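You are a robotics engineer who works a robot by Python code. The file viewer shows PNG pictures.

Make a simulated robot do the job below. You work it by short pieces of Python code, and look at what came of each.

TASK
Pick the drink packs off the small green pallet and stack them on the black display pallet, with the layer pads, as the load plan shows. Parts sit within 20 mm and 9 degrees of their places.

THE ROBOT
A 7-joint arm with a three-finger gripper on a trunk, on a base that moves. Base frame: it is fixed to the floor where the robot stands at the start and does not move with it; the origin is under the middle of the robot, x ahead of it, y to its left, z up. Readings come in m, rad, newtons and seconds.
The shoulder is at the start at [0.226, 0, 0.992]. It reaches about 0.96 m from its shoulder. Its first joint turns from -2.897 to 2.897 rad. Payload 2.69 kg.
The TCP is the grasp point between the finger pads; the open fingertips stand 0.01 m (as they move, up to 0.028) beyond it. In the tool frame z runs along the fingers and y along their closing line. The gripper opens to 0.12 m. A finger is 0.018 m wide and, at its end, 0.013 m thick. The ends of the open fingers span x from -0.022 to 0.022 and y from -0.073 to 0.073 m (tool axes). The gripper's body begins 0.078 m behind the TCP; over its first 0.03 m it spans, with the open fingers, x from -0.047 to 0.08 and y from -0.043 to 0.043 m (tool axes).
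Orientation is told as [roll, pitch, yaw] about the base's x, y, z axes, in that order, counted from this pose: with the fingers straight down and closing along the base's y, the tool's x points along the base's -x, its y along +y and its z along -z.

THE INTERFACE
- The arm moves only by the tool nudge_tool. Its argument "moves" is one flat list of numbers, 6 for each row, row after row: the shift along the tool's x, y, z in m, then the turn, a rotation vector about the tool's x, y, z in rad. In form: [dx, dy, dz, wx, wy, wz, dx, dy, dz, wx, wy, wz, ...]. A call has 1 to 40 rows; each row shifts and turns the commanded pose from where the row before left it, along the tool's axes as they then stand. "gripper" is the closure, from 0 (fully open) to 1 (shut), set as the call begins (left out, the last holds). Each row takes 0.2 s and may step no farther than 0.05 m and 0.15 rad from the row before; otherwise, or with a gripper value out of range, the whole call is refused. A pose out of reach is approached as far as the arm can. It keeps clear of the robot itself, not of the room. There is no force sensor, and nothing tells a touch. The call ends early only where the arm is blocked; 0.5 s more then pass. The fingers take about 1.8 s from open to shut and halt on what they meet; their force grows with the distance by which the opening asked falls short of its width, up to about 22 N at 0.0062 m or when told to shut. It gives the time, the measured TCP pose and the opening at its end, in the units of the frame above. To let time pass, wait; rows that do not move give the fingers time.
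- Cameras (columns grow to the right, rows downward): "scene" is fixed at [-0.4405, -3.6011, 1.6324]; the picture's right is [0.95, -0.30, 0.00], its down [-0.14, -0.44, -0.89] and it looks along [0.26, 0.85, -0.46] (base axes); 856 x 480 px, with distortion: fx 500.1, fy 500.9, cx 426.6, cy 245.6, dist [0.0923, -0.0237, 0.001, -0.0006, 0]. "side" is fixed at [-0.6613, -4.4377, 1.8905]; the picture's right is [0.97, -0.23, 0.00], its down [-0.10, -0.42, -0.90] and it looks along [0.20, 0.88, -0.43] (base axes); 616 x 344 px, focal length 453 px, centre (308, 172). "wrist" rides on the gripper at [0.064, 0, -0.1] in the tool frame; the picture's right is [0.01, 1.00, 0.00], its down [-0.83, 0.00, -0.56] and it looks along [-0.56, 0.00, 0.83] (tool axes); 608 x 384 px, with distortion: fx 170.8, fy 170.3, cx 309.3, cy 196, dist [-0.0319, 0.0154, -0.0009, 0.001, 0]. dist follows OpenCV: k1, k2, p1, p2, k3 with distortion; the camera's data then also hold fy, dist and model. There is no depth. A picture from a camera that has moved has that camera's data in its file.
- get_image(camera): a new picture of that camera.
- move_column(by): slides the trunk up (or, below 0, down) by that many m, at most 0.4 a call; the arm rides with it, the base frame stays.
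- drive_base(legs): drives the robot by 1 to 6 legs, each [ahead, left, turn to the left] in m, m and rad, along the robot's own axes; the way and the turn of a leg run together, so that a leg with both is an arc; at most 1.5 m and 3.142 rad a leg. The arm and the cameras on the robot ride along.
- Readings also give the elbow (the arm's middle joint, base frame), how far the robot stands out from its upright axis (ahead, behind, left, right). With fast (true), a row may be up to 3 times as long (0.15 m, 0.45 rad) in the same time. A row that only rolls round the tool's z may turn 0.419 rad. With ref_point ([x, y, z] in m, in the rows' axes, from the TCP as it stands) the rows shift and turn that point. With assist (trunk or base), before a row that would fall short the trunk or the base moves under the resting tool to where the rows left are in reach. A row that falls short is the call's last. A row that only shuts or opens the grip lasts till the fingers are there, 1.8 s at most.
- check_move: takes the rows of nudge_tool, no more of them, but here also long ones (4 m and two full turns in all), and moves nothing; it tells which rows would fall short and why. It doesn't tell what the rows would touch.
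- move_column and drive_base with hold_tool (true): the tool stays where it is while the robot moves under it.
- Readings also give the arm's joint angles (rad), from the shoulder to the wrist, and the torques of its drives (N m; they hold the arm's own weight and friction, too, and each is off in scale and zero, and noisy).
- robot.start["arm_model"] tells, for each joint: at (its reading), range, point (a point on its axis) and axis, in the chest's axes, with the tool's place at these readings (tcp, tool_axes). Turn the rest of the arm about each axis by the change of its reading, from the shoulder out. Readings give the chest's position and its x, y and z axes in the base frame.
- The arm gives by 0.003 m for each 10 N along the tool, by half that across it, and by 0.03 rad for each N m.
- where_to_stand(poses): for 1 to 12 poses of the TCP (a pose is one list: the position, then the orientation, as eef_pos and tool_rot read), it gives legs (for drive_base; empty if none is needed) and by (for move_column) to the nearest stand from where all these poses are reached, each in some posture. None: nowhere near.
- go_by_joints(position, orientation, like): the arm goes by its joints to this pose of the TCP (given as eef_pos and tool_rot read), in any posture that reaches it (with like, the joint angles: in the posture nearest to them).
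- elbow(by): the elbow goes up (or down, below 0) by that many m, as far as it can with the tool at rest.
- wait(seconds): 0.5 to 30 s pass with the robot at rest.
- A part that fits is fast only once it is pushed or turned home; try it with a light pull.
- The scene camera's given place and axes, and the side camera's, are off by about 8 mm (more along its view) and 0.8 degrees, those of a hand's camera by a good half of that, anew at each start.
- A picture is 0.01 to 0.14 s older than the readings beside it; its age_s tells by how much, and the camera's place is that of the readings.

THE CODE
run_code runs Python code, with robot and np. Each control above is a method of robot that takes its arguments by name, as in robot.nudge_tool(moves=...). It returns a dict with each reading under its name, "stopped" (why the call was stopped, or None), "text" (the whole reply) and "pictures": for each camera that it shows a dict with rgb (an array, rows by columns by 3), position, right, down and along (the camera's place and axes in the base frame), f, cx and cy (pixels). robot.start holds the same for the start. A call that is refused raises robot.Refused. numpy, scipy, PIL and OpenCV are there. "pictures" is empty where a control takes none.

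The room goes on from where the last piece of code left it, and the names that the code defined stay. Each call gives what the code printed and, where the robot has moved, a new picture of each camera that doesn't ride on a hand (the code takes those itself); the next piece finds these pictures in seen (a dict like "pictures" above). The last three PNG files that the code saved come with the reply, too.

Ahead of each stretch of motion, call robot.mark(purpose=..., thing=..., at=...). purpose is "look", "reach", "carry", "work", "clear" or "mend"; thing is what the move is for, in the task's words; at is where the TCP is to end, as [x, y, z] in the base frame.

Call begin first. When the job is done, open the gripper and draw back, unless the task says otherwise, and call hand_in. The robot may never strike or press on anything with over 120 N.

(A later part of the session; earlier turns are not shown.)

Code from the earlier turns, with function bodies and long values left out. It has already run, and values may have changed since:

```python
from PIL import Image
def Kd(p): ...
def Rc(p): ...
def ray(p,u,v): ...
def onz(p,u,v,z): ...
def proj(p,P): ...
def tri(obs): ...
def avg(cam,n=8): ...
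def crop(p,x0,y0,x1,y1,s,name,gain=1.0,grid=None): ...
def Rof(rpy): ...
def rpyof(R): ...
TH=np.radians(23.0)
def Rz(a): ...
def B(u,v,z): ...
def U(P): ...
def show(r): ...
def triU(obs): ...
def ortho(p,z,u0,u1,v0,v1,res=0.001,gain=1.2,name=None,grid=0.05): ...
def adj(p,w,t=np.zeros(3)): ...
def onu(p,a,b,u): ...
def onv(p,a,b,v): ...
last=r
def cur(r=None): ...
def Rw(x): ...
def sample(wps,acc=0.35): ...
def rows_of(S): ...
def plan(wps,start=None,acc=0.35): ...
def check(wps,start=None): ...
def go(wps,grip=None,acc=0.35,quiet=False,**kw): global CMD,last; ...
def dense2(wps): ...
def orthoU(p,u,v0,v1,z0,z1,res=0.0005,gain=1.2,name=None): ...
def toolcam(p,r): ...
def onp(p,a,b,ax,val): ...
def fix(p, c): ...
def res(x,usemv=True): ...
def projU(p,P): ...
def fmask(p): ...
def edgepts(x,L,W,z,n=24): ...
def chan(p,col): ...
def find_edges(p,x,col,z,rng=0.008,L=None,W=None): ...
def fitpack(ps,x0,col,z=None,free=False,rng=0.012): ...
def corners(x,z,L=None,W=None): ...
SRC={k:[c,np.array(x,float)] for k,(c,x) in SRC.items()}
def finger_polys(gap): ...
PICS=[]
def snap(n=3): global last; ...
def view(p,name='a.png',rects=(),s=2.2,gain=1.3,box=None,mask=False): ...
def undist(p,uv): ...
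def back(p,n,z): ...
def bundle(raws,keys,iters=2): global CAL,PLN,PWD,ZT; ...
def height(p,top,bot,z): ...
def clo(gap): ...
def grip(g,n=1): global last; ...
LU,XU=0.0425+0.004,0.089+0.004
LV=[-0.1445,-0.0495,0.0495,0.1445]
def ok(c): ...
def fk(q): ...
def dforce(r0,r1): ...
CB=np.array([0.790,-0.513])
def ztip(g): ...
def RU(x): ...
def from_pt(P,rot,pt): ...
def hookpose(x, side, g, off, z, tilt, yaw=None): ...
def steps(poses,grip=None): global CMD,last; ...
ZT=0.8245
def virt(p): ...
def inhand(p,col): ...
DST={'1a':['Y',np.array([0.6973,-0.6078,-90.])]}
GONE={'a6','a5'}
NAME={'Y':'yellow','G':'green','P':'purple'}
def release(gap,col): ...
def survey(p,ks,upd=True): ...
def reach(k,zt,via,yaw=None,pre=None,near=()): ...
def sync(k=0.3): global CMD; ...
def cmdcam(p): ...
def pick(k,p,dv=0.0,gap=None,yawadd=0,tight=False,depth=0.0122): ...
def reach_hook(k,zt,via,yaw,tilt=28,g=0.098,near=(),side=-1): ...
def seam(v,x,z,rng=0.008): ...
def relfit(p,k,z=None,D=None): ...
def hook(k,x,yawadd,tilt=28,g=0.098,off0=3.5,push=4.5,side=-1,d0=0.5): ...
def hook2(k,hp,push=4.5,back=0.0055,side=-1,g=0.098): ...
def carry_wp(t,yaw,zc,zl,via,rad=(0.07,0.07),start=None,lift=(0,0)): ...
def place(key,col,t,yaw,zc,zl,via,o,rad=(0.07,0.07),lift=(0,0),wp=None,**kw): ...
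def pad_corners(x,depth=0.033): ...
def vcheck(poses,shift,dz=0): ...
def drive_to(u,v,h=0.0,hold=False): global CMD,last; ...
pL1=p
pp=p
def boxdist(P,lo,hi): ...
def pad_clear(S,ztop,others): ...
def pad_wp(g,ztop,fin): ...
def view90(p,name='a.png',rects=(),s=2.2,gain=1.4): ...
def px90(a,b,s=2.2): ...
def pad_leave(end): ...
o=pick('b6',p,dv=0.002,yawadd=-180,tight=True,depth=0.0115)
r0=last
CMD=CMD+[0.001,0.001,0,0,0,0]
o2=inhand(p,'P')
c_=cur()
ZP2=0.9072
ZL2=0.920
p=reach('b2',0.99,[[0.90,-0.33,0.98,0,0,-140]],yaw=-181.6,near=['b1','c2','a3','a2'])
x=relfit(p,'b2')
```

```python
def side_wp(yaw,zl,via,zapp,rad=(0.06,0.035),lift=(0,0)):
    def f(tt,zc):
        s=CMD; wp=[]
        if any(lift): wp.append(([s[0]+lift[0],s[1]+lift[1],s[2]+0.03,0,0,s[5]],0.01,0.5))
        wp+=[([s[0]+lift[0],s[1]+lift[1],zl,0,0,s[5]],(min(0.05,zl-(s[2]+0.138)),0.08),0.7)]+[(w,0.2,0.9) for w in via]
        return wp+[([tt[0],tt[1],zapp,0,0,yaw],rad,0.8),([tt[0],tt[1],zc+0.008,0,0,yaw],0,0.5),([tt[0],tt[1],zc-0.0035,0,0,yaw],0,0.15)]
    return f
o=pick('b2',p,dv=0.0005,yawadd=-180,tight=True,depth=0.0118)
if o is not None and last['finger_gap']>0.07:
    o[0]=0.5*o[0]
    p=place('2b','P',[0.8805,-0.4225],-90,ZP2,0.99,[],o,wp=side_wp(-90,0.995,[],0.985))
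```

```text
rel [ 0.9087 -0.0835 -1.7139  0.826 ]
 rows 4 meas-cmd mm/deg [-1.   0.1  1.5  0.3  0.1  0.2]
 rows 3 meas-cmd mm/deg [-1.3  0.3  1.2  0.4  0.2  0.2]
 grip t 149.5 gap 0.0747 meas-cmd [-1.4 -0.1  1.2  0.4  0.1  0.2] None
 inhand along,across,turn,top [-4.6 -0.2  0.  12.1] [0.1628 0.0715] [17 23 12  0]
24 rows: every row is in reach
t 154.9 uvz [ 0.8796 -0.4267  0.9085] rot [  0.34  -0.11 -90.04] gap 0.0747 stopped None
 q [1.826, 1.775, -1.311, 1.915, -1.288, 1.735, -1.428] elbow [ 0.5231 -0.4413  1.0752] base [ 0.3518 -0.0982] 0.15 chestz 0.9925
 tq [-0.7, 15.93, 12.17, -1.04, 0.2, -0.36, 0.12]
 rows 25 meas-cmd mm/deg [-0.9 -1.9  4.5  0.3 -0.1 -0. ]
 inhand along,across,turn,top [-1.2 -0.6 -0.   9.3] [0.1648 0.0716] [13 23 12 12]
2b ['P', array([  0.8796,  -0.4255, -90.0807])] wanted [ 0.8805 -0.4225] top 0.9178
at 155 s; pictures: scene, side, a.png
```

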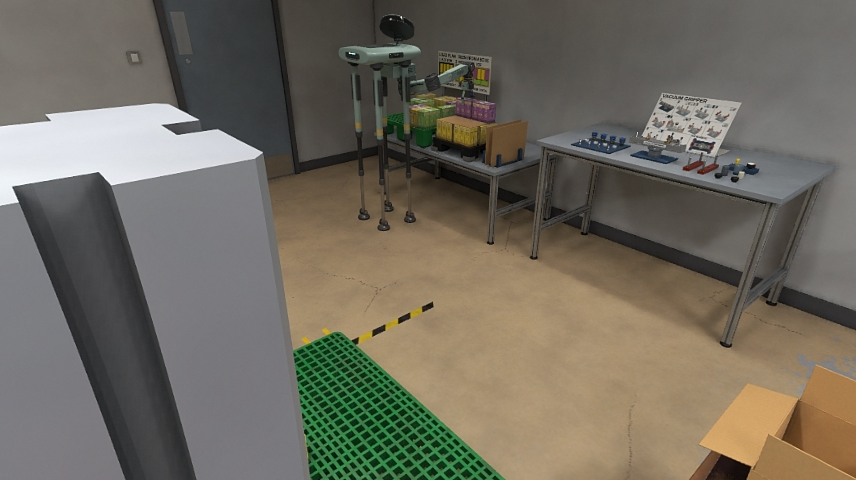

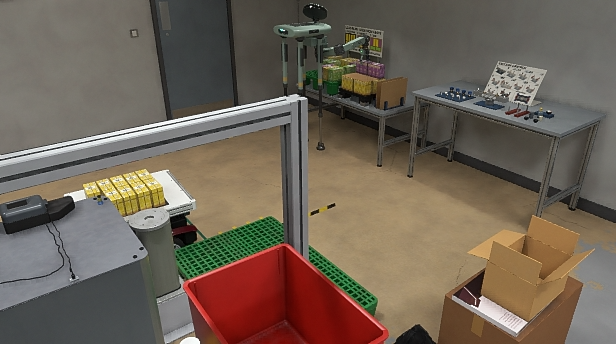

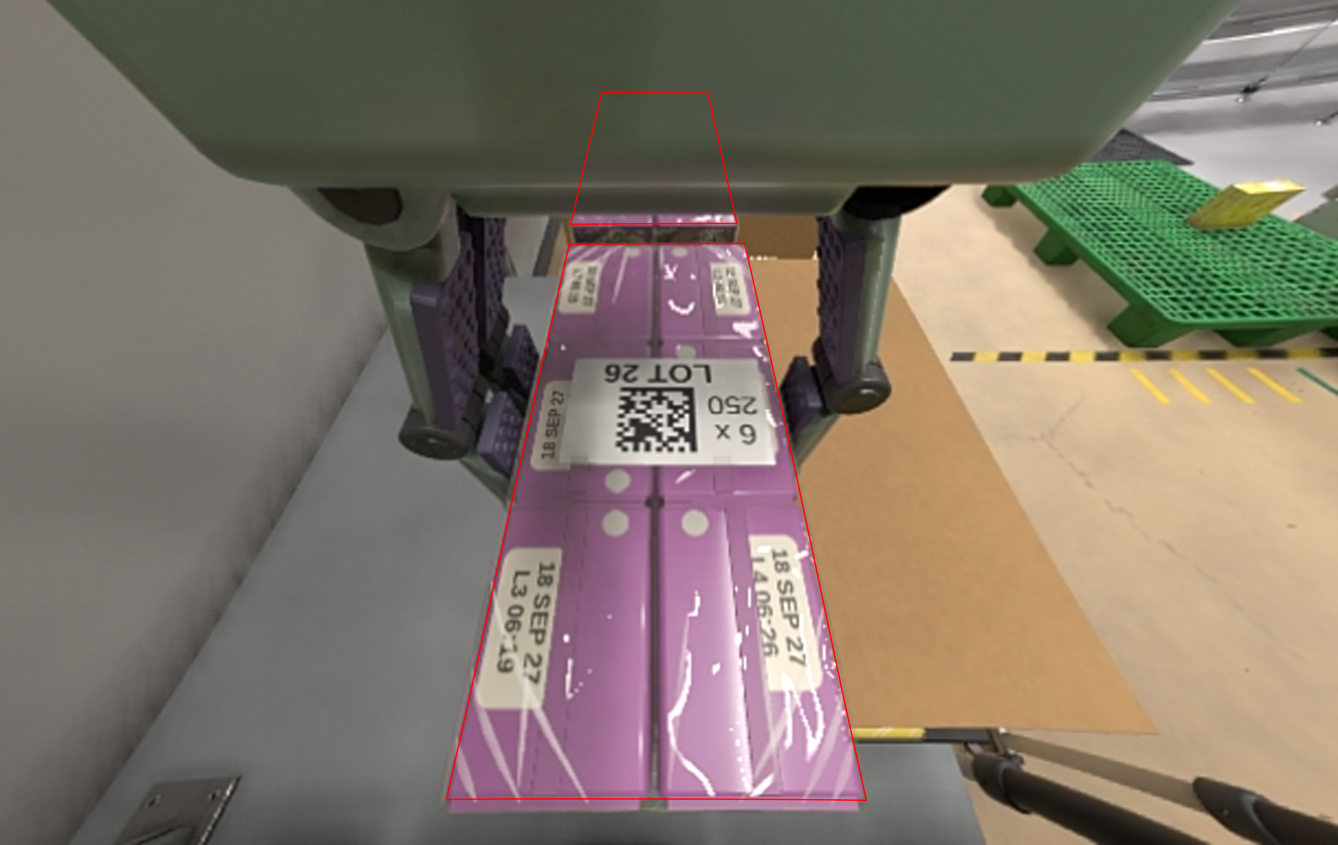

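```python
release(0.084,'P')
p=reach('b4',0.99,[],yaw=-180.7,near=['b5','c3'])
x=relfit(p,'b4'); print(x,relfit(p,'b5',x[3]))
```

```text
grip t 155.4 gap 0.0848 meas-cmd [ 0.2 -0.9  1.7 -0.1 -0.3  0.2] None
16 rows: every row is in reach
t 159.1 uvz [0.9101 0.1102 0.8781] rot [   0.17   -0.06 -180.91] gap 0.0848 stopped None
 q [0.578, 1.885, -1.389, 2.136, -1.21, 1.553, 1.602] elbow [ 0.8834 -0.2523  1.1051] base [ 0.3519 -0.0982] 0.15 chestz 0.9918
 tq [0.95, 12.57, 9.58, -1.57, -0.11, -0.07, 0.0]
 rows 16 meas-cmd mm/deg [-0.4  1.2  0.1  0.2 -0.1 -0.2]
b4 G [ 0.9095  0.1075 -0.9591] [0.1665 0.0726] [23 23 12 12] 0.37 was [ 0.9105  0.109  -0.7   ]
b5 G [ 0.9078  0.2069 -0.0446] [0.1631 0.0716] [13 18 12  3] 0.13 was [ 0.9065  0.2083 -0.4   ]
c3 none
[ 0.9109  0.1077 -1.2818  0.8286] [0.9089 0.2054 1.1888 0.8286]
at 159 s; pictures: scene, side, a.png
```

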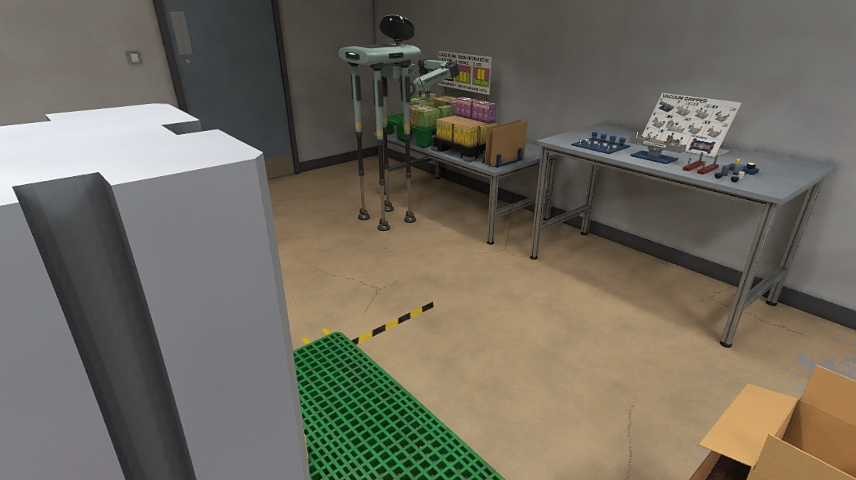

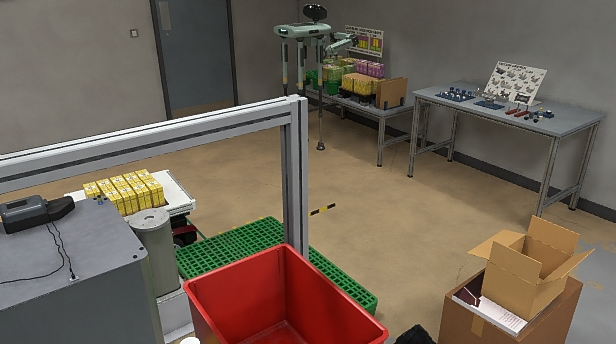

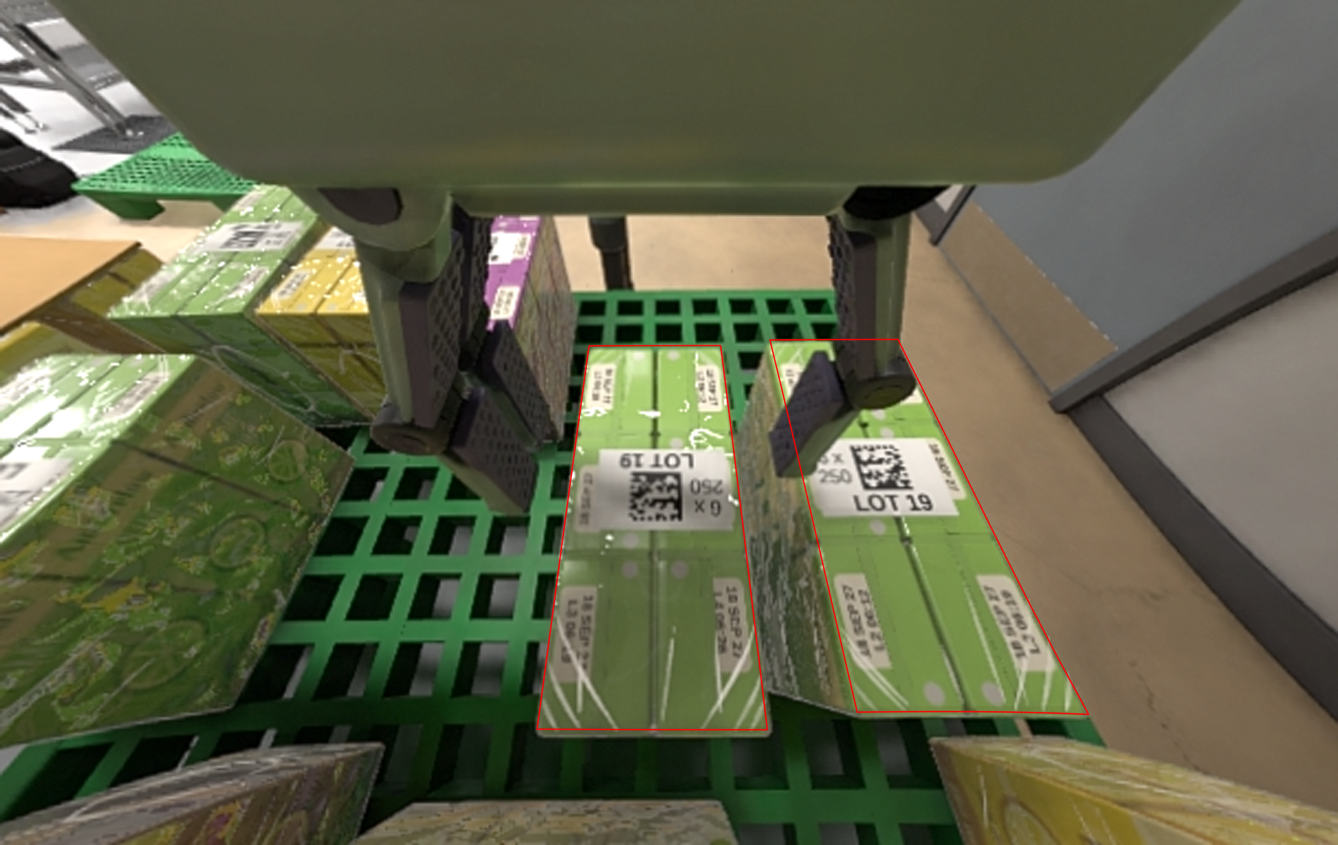

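```python
def pick(k,p,dv=0.0,gap=None,yawadd=0,tight=False,depth=0.0120,ztop=None):
    col,xa=SRC[k]; x=relfit(p,k,ztop); print(' rel',x); z=x[3]-depth
    yaw=x[2]+yawadd; a=np.radians(x[2]); x[:2]+=dv*np.array([-np.sin(a),np.cos(a)])
    robot.mark(purpose='reach',thing=NAME[col]+' drink pack',at=B(x[0],x[1],z).tolist())
    r0=last; gr=None if gap is None else clo(gap); e0=cur()[2]-CMD[2]
    for zz in([z+0.029,z] if tight else [z]):
        w=[([x[0],x[1],z+0.055,0,0,yaw],0.003,0.3)] if CMD[2]>z+0.057 else []
        go(w+[([x[0],x[1],zz,0,0,yaw],0,0.4)],grip=gr,quiet=True)
        if last['stopped'] or cur()[2]-zz-e0*0.5>0.0037: 
            print('BLOCKED',dforce(r0,last)); show(last); view(snap(),rects=[corners(x,ZT)]); return None
    grip(0.5); q=snap(); o=inhand(q,col); GONE.add(k)
    view(q,rects=[corners(cur()[[0,1,5]],ZT)])
    if o is None: o=np.array([0,0,0,12.])
    o[0]=np.clip(o[0],-2,2); o[3]=np.clip(o[3],11,13.5); return o
o=pick('b4',p,yawadd=-180,ztop=0.8255)
UF=CB[0]-LU+0.0005
if o is not None and last['finger_gap']>0.07:
    p=place('2c','G',[UF,CB[1]+LV[0]],-180,ZP2,1.07,[],o,wp=side_wp(-180,1.03,[[0.93,-0.22,1.075,0,0,-180]],1.075,rad=(0.04,0.03)))
```

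```text
rel [ 0.9096  0.1077 -1.3083  0.8255]
 rows 5 meas-cmd mm/deg [ 1.  -0.   0.6  0.2  0.   0.1]
 grip t 161.1 gap 0.0745 meas-cmd [0.6 0.7 1.2 0.  0.1 0. ] None
 inhand along,across,turn,top [-2.3 -0.1 -0.1 12. ] [0.1629 0.0722] [13 16 12  0]
36 rows: would fall short: row 20, 21, 22, 23, 24, 25, 26 (row 20: the arm would meet the robot's body; short by 0.016 m and 0.0 rad; another posture of the arm reaches the last pose; with assist the robot looks for a place from which the rows are in reach)
at 161 s; pictures: scene, side, a.png
```

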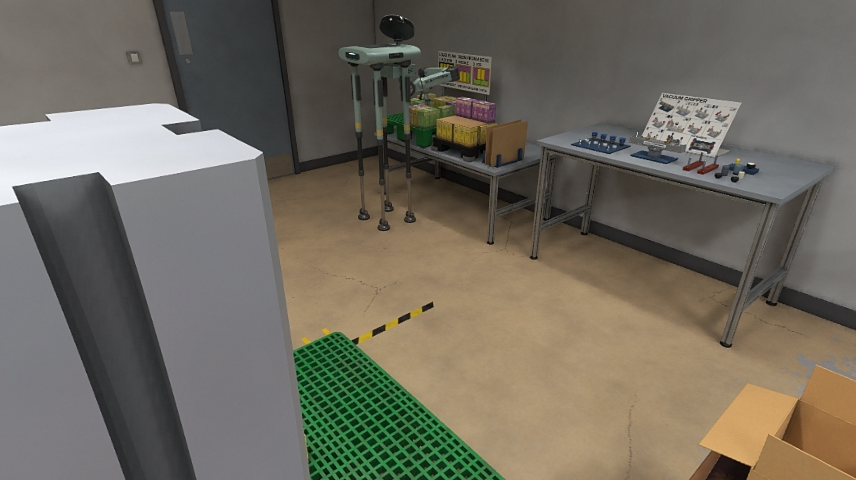

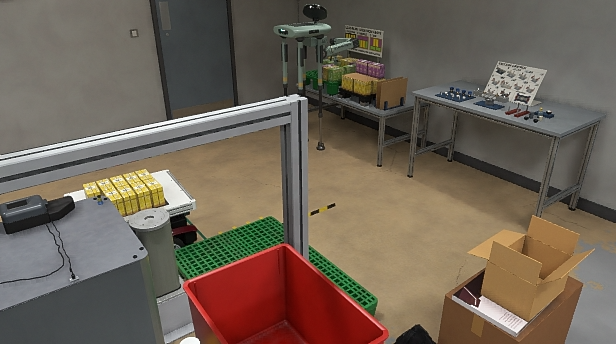

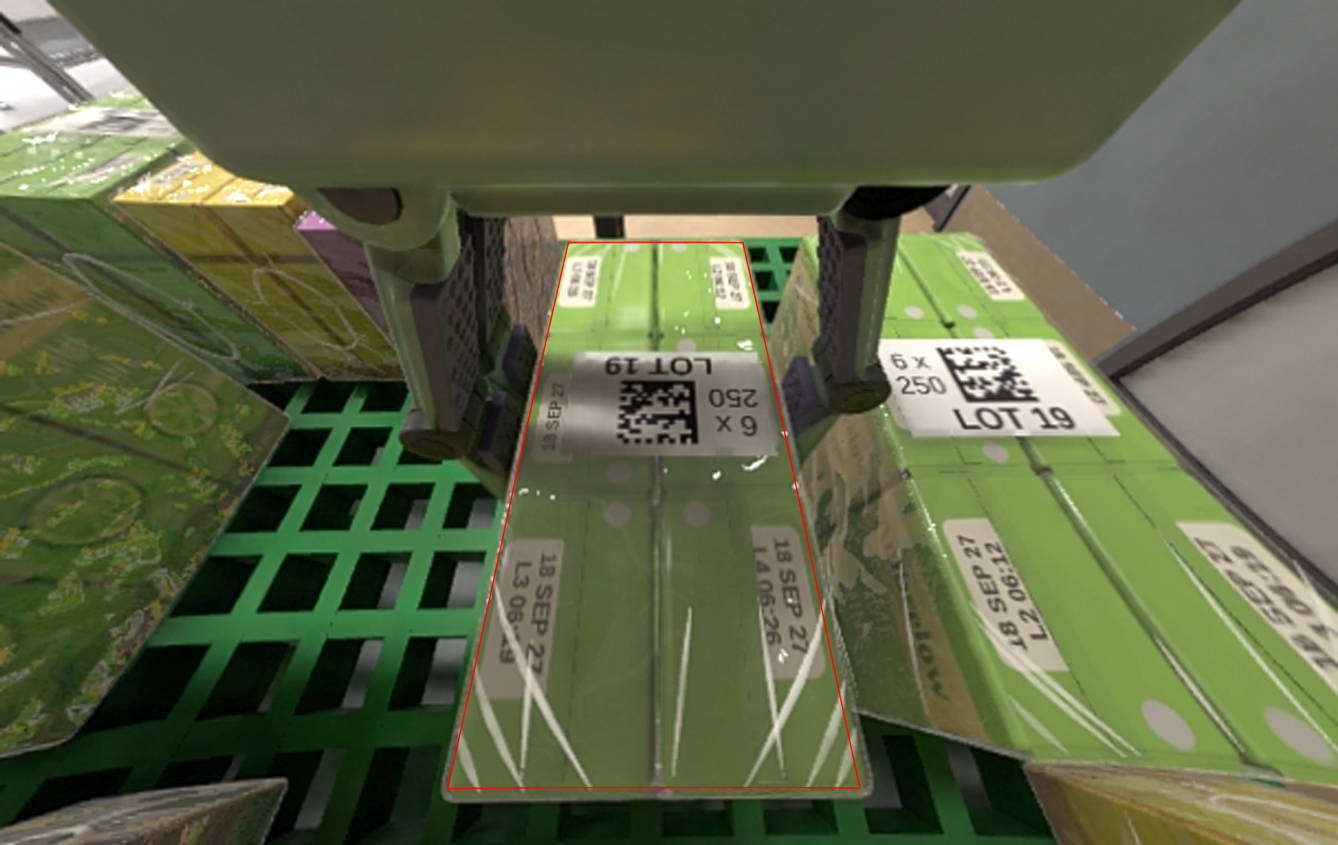

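```python
def low_wp(yaw,zl,via,zapp=None):
    def f(tt,zc):
        s=CMD; za=zapp or zc+0.035
        wp=[([s[0],s[1],zl,0,0,s[5]],(zl-(s[2]+0.138),0.06),0.7)]+[(w,r_,sp_) for w,r_,sp_ in via]
        return wp+[([tt[0],tt[1],za,0,0,yaw],(0.03,0.02),0.7),([tt[0],tt[1],zc+0.006,0,0,yaw],0,0.4),([tt[0],tt[1],zc-0.0035,0,0,yaw],0,0.15)]
    return f
def packclear(S,boxes,zoff=0.0125):
    # least distance of the held pack from boxes (lo,hi)
    a,b,c=np.meshgrid(np.linspace(-.0835,.0835,9),np.linspace(-.038,.038,5),[-0.133,-0.06,0]); L=np.stack([a.ravel(),b.ravel(),c.ravel()+zoff],1); out=[]
    S=np.concatenate([np.linspace(S[i],S[i+1],3,endpoint=False) for i in range(len(S)-1)]+[S[-1:]])
    for lo,hi in boxes:
        out.append(min(boxdist(s_[:3]+L@Rz(np.radians(s_[5])).T,lo,hi).min() for s_ in S))
    return np.round(np.array(out)*1000)
def boxes_now(layer,ztop):
    bx=[]
    for k,(c_,x_) in SRC.items():
        if k not in GONE: C=corners(x_,0,0.167,0.076); bx.append((k,np.r_[C.min(0)[:2],0.69],np.r_[C.max(0)[:2],0.826]))
    for k,(c_,x_) in DST.items():
        if k[0]==layer: C=corners(x_,0,0.167,0.076); bx.append((k,np.r_[C.min(0)[:2],ztop-0.133],np.r_[C.max(0)[:2],ztop]))
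    return bx
def report(wp,layer,ztop):
    S=plan(wp,acc=0.25); bx=boxes_now(layer,ztop); d=packclear(S,[b[1:] for b in bx]); print({b[0]:int(x_) for b,x_ in zip(bx,d) if x_<60})
f=low_wp(-180,0.98,[([0.80,-0.12,0.98,0,0,-180],0.1,0.9),([0.73,-0.27,0.975,0,0,-180],0.06,0.9)])
wp=f([UF,CB[1]+LV[0]],ZP2); report(wp,'2',ZL2); c=check(wp)
S=plan(wp); vcheck(S[1:],[0,0],0.04)
```

```text
{'a1': 28, 'a2': 32, 'a3': 33, 'b1': 29, 'b5': 22, 'c3': 37, '2a': 15, '2b': 18}
30 rows: would fall short: row 17, 18, 19, 20, 21, 22, 23, 24, 25, 26, 27, 28 (row 17: the arm would meet the robot's body; short by 0.012 m and 0.0 rad; another posture of the arm reaches the last pose; with assist the robot looks for a place from which the rows are in reach)
30 would fall short: row 17, 18, 19, 20, 21, 22, 23, 24, 25, 26, 27, 28, 29, 30 (row 17: the arm would meet the robot's body; short by 0.01 m and 0.0 rad; another posture of the arm reaches the last pose; with assist the robot looks for a place from which the rows are in reach)
at 161 s; pictures: scene, side
```

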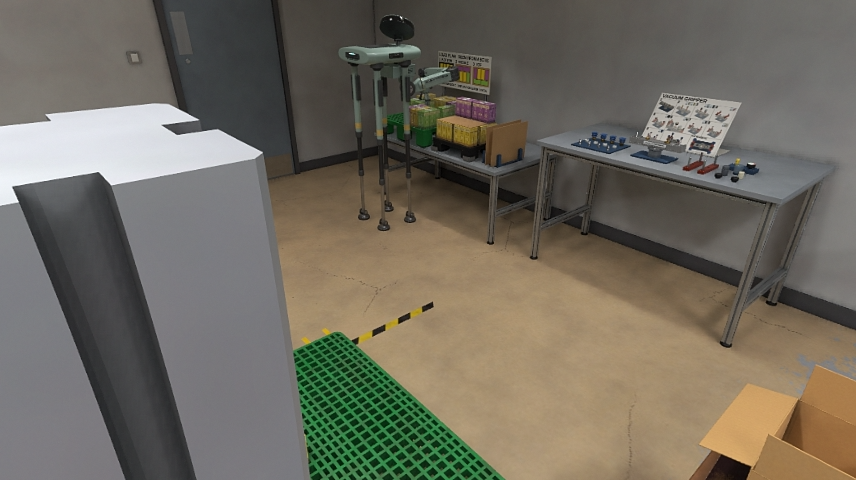

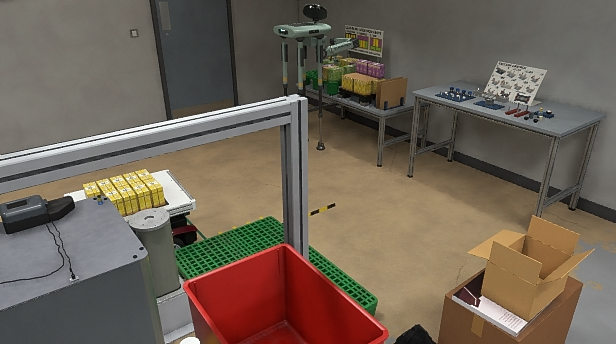

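```python
def tobase(x_,base,dz=0):
    b=last['robot x, y, heading']; p0=U([b[0],b[1],0])[:2]; dh=(b[2]-TH)-np.radians(base[2]); y=np.array(x_,float)
    y[:2]=p0+Rz(dh)[:2,:2]@(y[:2]-base[:2]); y[5]+=np.degrees(dh); y[2]-=dz; return y
def vcheck2(poses,base,dz=0,pre=()):
    S=np.array([CMD]+[np.array(x_,float) for x_ in pre]+[tobase(x_,np.array(base,float),dz) for x_ in poses])
    c=robot.check_move(moves=rows_of(S)); print(base,dz,len(S)-1,c['text'][:330]); return ok(c)
Z=lambda u,v,z,y=-180:[u,v,z,0,0,y]
for base in[(0.335,-0.03,-25),(0.32,-0.05,-25),(0.33,-0.02,-32)]:
  for dz in(0,0.04):
    up=[CMD+[0,0,0.2,0,0,0]]
    vcheck2([Z(0.92,-0.2,1.07),Z(0.83,-0.43,1.07),Z(UF,-0.6575,1.07),Z(UF,-0.6575,0.904),Z(UF,-0.6575,0.99),Z(0.9,-0.3,0.99),Z(1.163,0.067,0.88,-90),Z(1.163,0.067,0.81,-90),Z(1.163,0.067,0.99,-90),
             Z(0.92,-0.2,1.07),Z(UF,-0.4635,1.07),Z(UF,-0.4635,0.904)],base,dz,up)
    vcheck2([Z(0.91,-0.18,0.88),Z(0.91,-0.18,0.81),Z(0.91,-0.18,1.0),Z(0.85,-0.24,1.07),Z(UF,-0.3685,1.07),Z(UF,-0.3685,0.904)],base,dz,up)
```

```text
(0.335, -0.03, -25) 0 13 every row is in reach
(0.335, -0.03, -25) 0 7 every row is in reach
(0.335, -0.03, -25) 0.04 13 every row is in reach
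(0.335, -0.03, -25) 0.04 7 every row is in reach
(0.32, -0.05, -25) 0 13 every row is in reach
(0.32, -0.05, -25) 0 7 every row is in reach
(0.32, -0.05, -25) 0.04 13 every row is in reach
(0.32, -0.05, -25) 0.04 7 every row is in reach
(0.33, -0.02, -32) 0 13 every row is in reach
(0.33, -0.02, -32) 0 7 every row is in reach
(0.33, -0.02, -32) 0.04 13 every row is in reach
(0.33, -0.02, -32) 0.04 7 every row is in reach
at 161 s; pictures: scene, side
```

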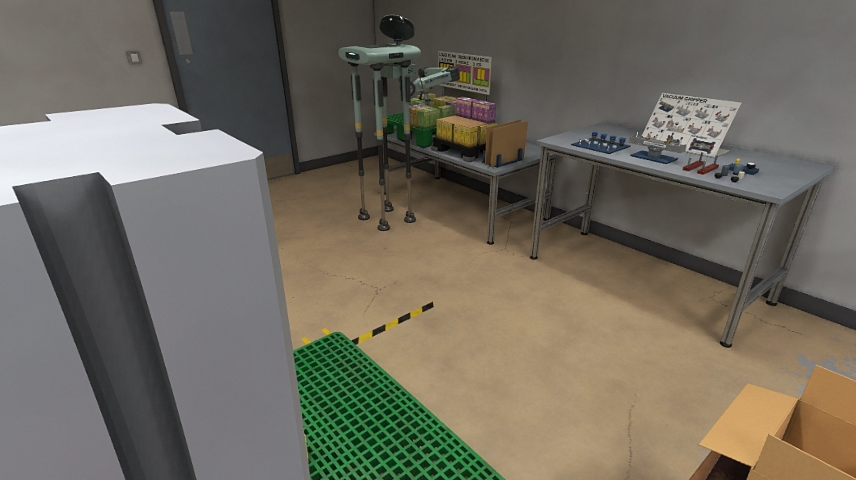

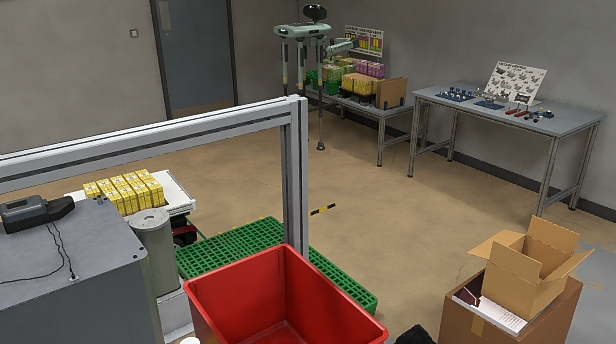

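```python
t=[UF,CB[1]+LV[0]]
robot.mark(purpose='carry',thing='green drink pack',at=B(t[0],t[1],ZP2).tolist())
go([([CMD[0],CMD[1],1.05,0,0,CMD[5]],0,0.8)],acc=0.25)
drive_to(0.325,-0.04,-27)
p=snap(); o=inhand(p,'G'); o[0]=np.clip(o[0],-2,2); o[3]=np.clip(o[3],11,13.5)
def top_wp(yaw,via,zapp,rad=(0.04,0.025)):
    return lambda tt,zc:[(w,0.15,0.9) for w in via]+[([tt[0],tt[1],zapp,0,0,yaw],rad,0.8),([tt[0],tt[1],zc+0.008,0,0,yaw],0,0.6),([tt[0],tt[1],zc-0.0035,0,0,yaw],0,0.15)]
f=top_wp(-180,[[0.87,-0.28,1.075,0,0,-192]],1.07); report(f(t,ZP2),'2',ZL2)
p=place('2c','G',t,-180,ZP2,1.07,[],o,wp=f)
```

```text
t 163.4 uvz [0.9111 0.1076 1.0492] rot [   0.23   -0.23 -181.31] gap 0.0745 stopped None
 q [0.569, 2.072, -1.105, 1.854, -0.939, 1.82, 1.513] elbow [ 0.8553 -0.2294  1.1804] base [ 0.3519 -0.0981] 0.15 chestz 0.99
 tq [0.47, 14.58, 13.99, -4.75, -0.12, -0.07, 0.07]
 rows 10 meas-cmd mm/deg [ 1.5 -0.1 -0.8  0.2 -0.2  0. ]
t 165.2 uvz [ 0.9152 -0.1122  1.0493] rot [  0.23  -0.23 151.58] gap 0.0745 stopped None
 q [0.569, 2.072, -1.105, 1.857, -0.939, 1.819, 1.515] elbow [ 0.7136 -0.3894  1.1786] base [ 0.3228 -0.041 ] -27.07 chestz 0.9915
 tq [0.34, 15.43, 14.12, -5.22, -0.05, 0.05, 0.04]
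 inhand along,across,turn,top [ 0.2 -0.   0.1 10.5] [0.1643 0.0724] [16 22 12  8]
{'2a': 15, '2b': 29}
23 rows: every row is in reach
t 170.4 uvz [ 0.7429 -0.6592  0.908 ] rot [   0.11    0.23 -180.22] gap 0.0745 stopped None
 q [1.466, 1.784, -1.408, 1.475, -1.37, 1.745, -0.422] elbow [ 0.4348 -0.4834  1.0719] base [ 0.3227 -0.0409] -27.07 chestz 0.9916
 tq [1.19, 22.97, 14.33, -0.57, -0.04, 0.08, 0.08]
 rows 24 meas-cmd mm/deg [-1.3 -1.7  3.1  0.1  0.2 -0.2]
 inhand along,across,turn,top [-0.4  0.1  0.4 10.4] [0.1633 0.0725] [16 22  9 11]
2c ['G', array([   0.7433,   -0.6592, -179.8435])] wanted [ 0.744  -0.6575] top 0.9184
at 170 s; pictures: scene, side, a.png
```

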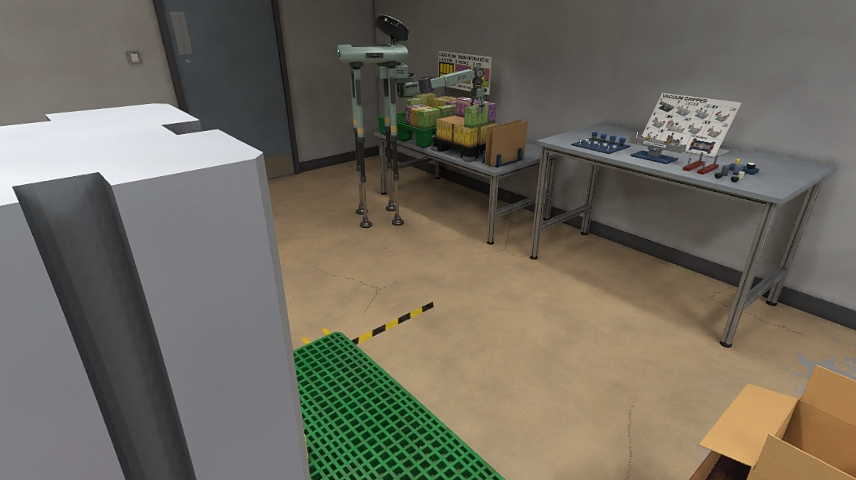

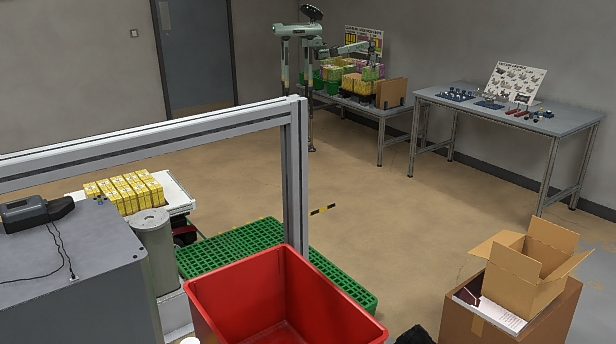

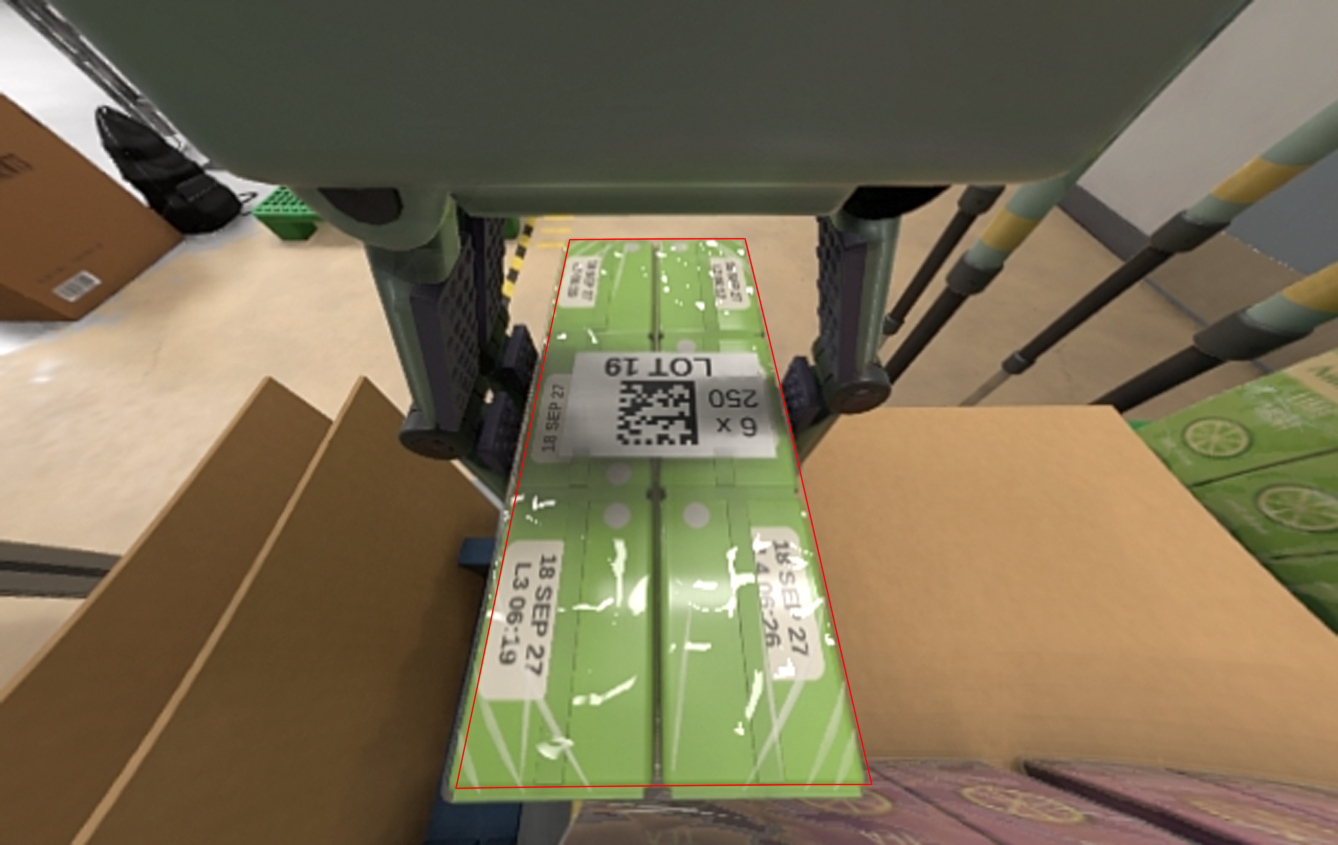

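```python
ims=[]
for q_,box in((pL1,(0.84,0.98,-0.40,-0.28)),(pp,(0.84,0.98,-0.76,-0.64)),(PICS[12],(0.84,0.98,-0.40,-0.28)),(PICS[21],(0.84,0.98,-0.40,-0.28))):
    ims.append(ortho(q_,0.654,*box,0.00035,2.5,grid=0.02))
Image.fromarray(np.hstack(ims)).save('a.png')
```

```text
at 170 s; pictures: a.png
```

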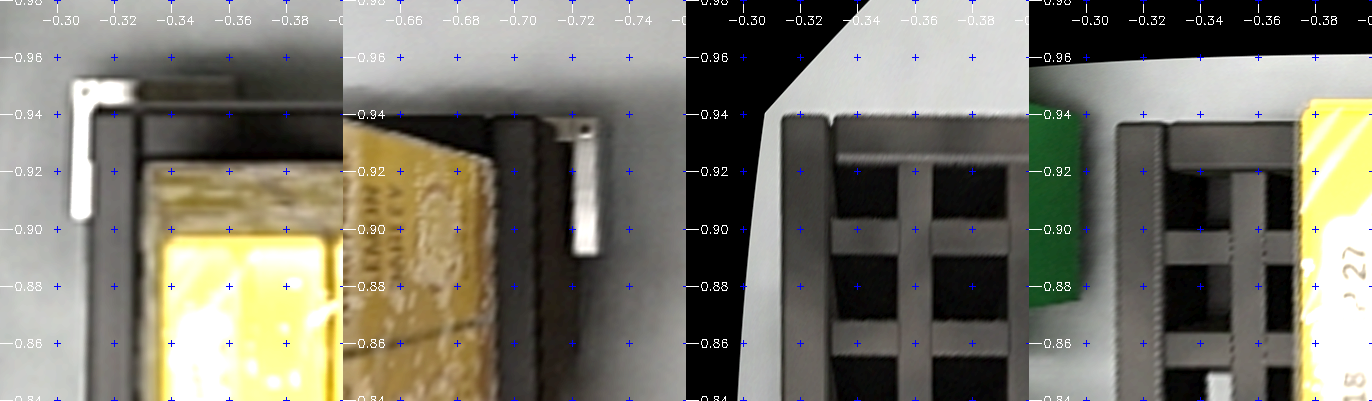

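```python
CB=np.array([0.790,-0.5115])
SRC['c3'][1]=np.array([1.0715,0.057,89.45]); SRC['c4'][1]=np.array([1.1635,0.0675,94.8])
release(0.088,'G')
p=reach_hook('c3',0.995,[[0.88,-0.33,0.995,-8,0,-215]],-270.55,near=['c4','c2'])
if p:
    x=relfit(p,'c3'); print(x,relfit(p,'c4',x[3]))
    ortho(cmdcam(p),x[3],1.0,1.22,-0.05,0.17,0.00025,1.1,name='b.png',grid=0.02)
```

```text
grip t 171.0 gap 0.0888 meas-cmd [-1.4 -1.2  2.   0.1  0.2 -0.2] None
22 rows: every row is in reach
t 176.0 uvz [1.0601 0.0555 0.8805] rot [-27.67   0.11  89.24] gap 0.0888 stopped None
 q [0.07, 1.878, -1.538, 1.894, -1.745, 1.415, 2.985] elbow [ 0.8411 -0.2877  1.103 ] base [ 0.3227 -0.0409] -27.07 chestz 0.9911
 tq [0.46, 16.42, 11.16, -1.5, -0.55, -0.11, 0.0]
 rows 22 meas-cmd mm/deg [-1.2 -1.6  0.7  0.3  0.1 -0.2]
c3 Y [ 1.074   0.0596 89.3967] [0.1642 0.0729] [20 24 12 12] 0.15 was [ 1.0715  0.057  89.45  ]
c4 Y [ 1.1668  0.0699 95.3616] [0.164  0.0735] [24 12 12 12] 0.21 was [ 1.1635  0.0675 94.8   ]
c2 none
[ 1.0748  0.0609 89.2974  0.8263] [ 1.1668  0.0712 95.4089  0.8263]
at 176 s; pictures: scene, side, a.png, b.png
```

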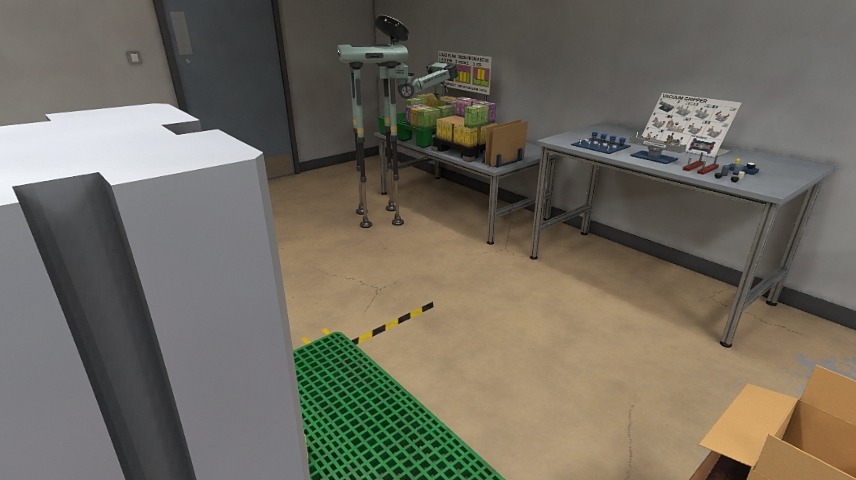

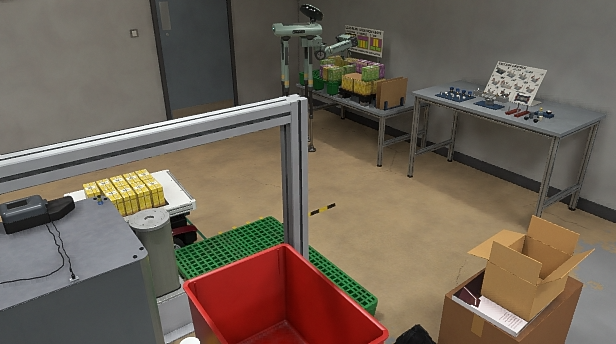

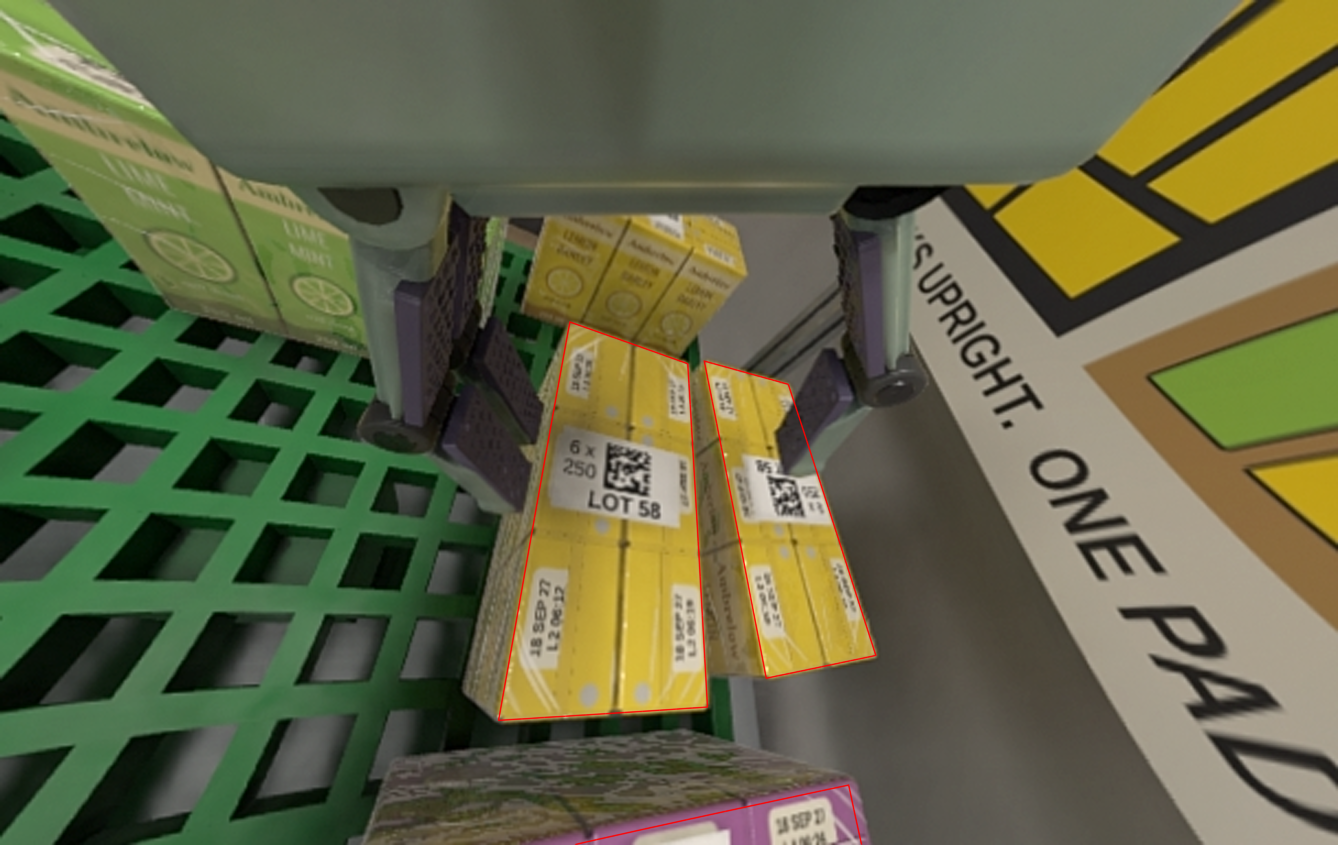

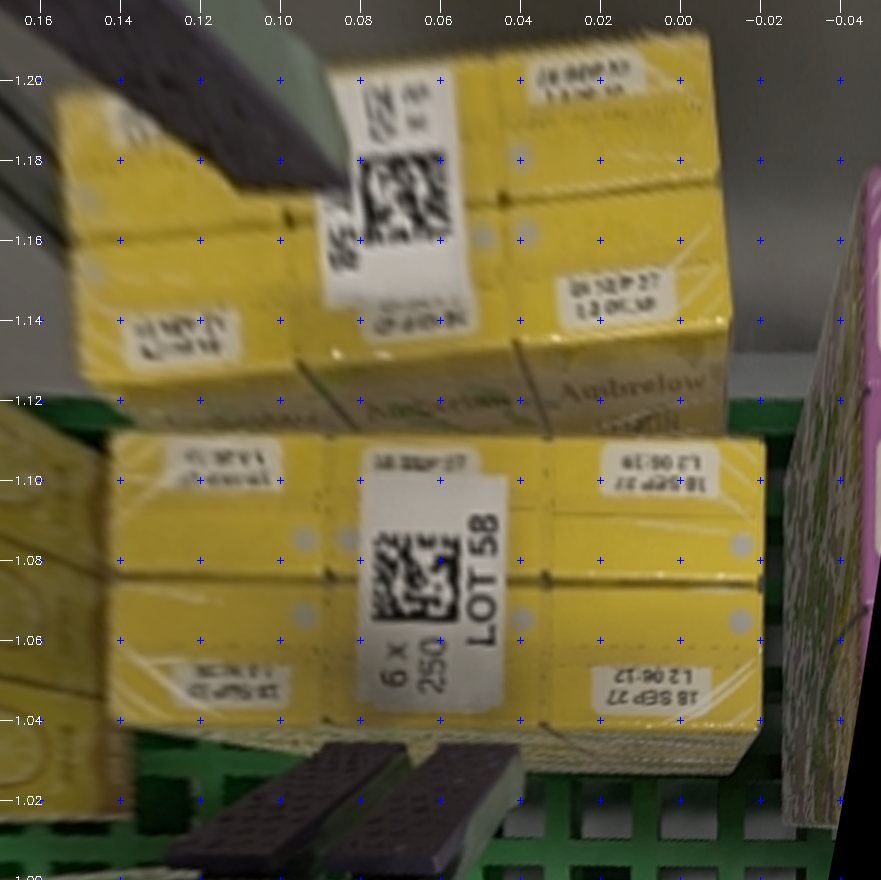

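```python
hp_=lambda off,dz,tl: hookpose(x[:3],-1,0.098,off/1000,x[3]+dz/1000,tl,yaw=x[2]-360)
c=robot.check_move(moves=rows_of(np.array([CMD,hp_(3.5,50,28),hp_(3.5,10,28),hp_(3.5,0,28),hp_(-2,-6,26),hp_(-2,-16,14),hp_(-2,-31,0)]))); print(c['text'])
if ok(c):
    robot.mark(purpose='reach',thing='yellow drink pack',at=B(x[0]-0.006,x[1],0.813).tolist())
    hp=hook('c3',x,-360,off0=3.5,push=2.0)
    if hp:
        o=hook2('c3',hp,push=2.0)
        if last['finger_gap']>0.07:
            o[0]=np.clip(o[0],-2,2); o[3]=np.clip(o[3],10,13.5)
            f=side_wp(-180,1.0,[[0.95,-0.2,1.075,0,0,-225]],1.07,rad=(0.04,0.025)); t=[UF,-0.5632]; report(f(t,ZP2),'2',ZL2)
```

```text
every row is in reach
t 178.3 uvz [1.0608 0.0609 0.8187] rot [-21.83  -0.11  89.07] gap 0.0999 stopped None
 q [0.028, 1.646, -1.513, 1.843, -1.854, 1.525, 2.937] elbow [ 0.8615 -0.2791  1.023 ] base [ 0.3227 -0.0409] -27.07 chestz 0.9926
 tq [-1.03, 13.05, 7.77, 1.72, 1.2, -0.07, 0.11]
 meas-cmd mm/deg [  2.1  -0.2   2.6  -0.8  -0.1 359.8]
 force [7.1974 4.0582 6.0306]
t 179.7 uvz [1.0614 0.0612 0.8148] rot [-0.11 -0.23 89.01] gap 0.0977 stopped None
 q [-0.075, 1.607, -1.468, 1.508, -1.539, 1.67, 2.705] elbow [ 0.8723 -0.2472  1.0123] base [ 0.3227 -0.0409] -27.07 chestz 0.9926
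 tq [0.7, 20.2, 11.12, 0.45, -0.08, -0.08, 0.1]
 meas-cmd mm/deg [ -0.9   0.2   0.9  -0.1  -0.2 359.7]
 force [ -4.1425   1.3968 -12.6777]
t 180.3 uvz [1.0688 0.0608 0.815 ] rot [-0.17  0.17 89.01] gap 0.0751 stopped None
 q [-0.087, 1.613, -1.471, 1.477, -1.541, 1.676, 2.686] elbow [ 0.8753 -0.2429  1.0119] base [ 0.3228 -0.041 ] -27.07 chestz 0.9926
 tq [-0.5, 17.85, 10.15, 0.94, 0.71, 0.33, 0.01]
 meas-cmd mm/deg [  1.   -0.2   1.1  -0.2   0.2 359.7]
 inhand along,across,turn,top [ 0.1 -1.2 -0.1 10.8] [0.1636 0.0725] [19 22 12 12]
{'b5': 48, 'c2': 24, 'c4': 14, '2a': 15, '2b': 21, '2c': 20}
at 180 s; pictures: scene, side, a.png
```

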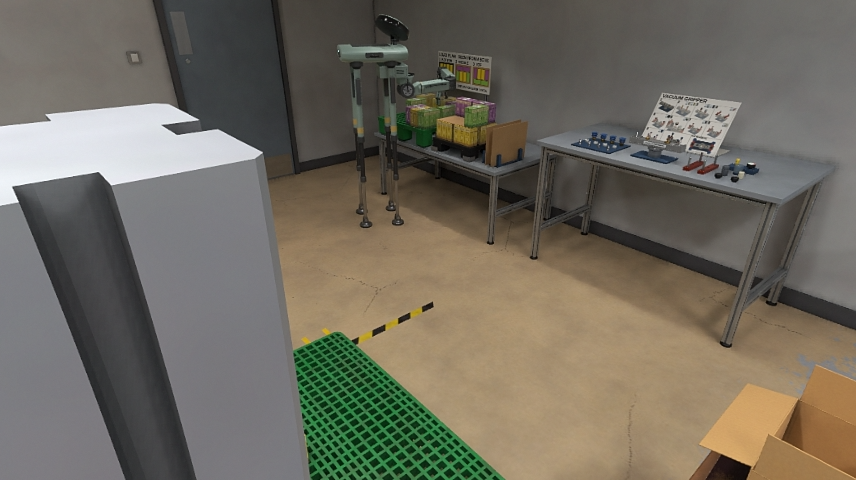

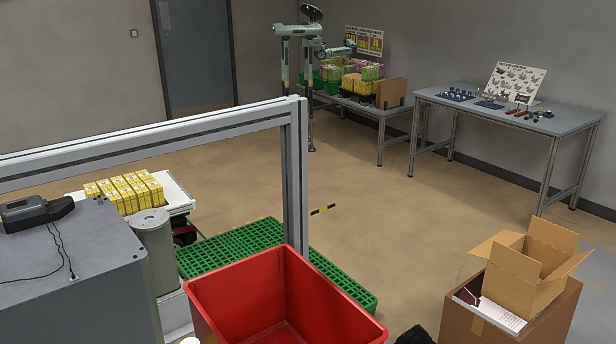

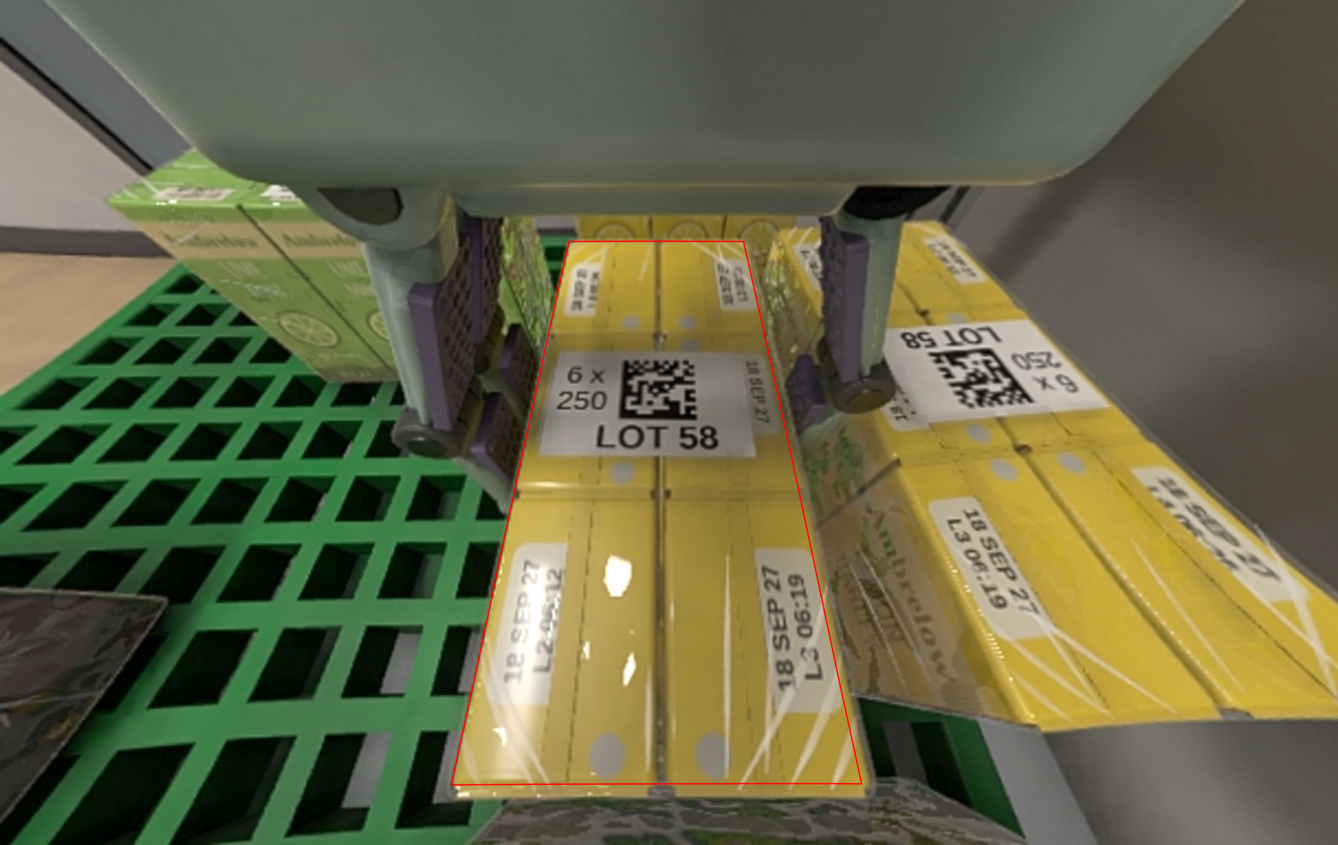

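```python
p=place('2d','Y',t,-180,ZP2,1.07,[],o,wp=f)
if p: print(relfit(p,'2c',CMD[2]+0.015,DST))
```

```text
32 rows: every row is in reach
t 187.2 uvz [ 0.7438 -0.5639  0.9073] rot [  -0.17    0.   -180.11] gap 0.0751 stopped None
 q [1.569, 1.796, -1.351, 1.815, -1.295, 1.723, -0.175] elbow [ 0.4015 -0.4689  1.078 ] base [ 0.3227 -0.0409] -27.07 chestz 0.9918
 tq [1.25, 17.27, 12.87, -1.04, 0.03, -0.01, 0.04]
 rows 33 meas-cmd mm/deg [-0.4 -0.7  2.3 -0.2  0.  -0.1]
 inhand along,across,turn,top [-0.3 -0.1  0.  10.5] [0.1629 0.0726] [18 23 12 12]
2d ['Y', array([   0.7441,   -0.5639, -180.0651])] wanted [ 0.744  -0.5632] top 0.9178
[   0.7433   -0.6541 -180.0209    0.92  ]
at 187 s; pictures: scene, side, a.png
```

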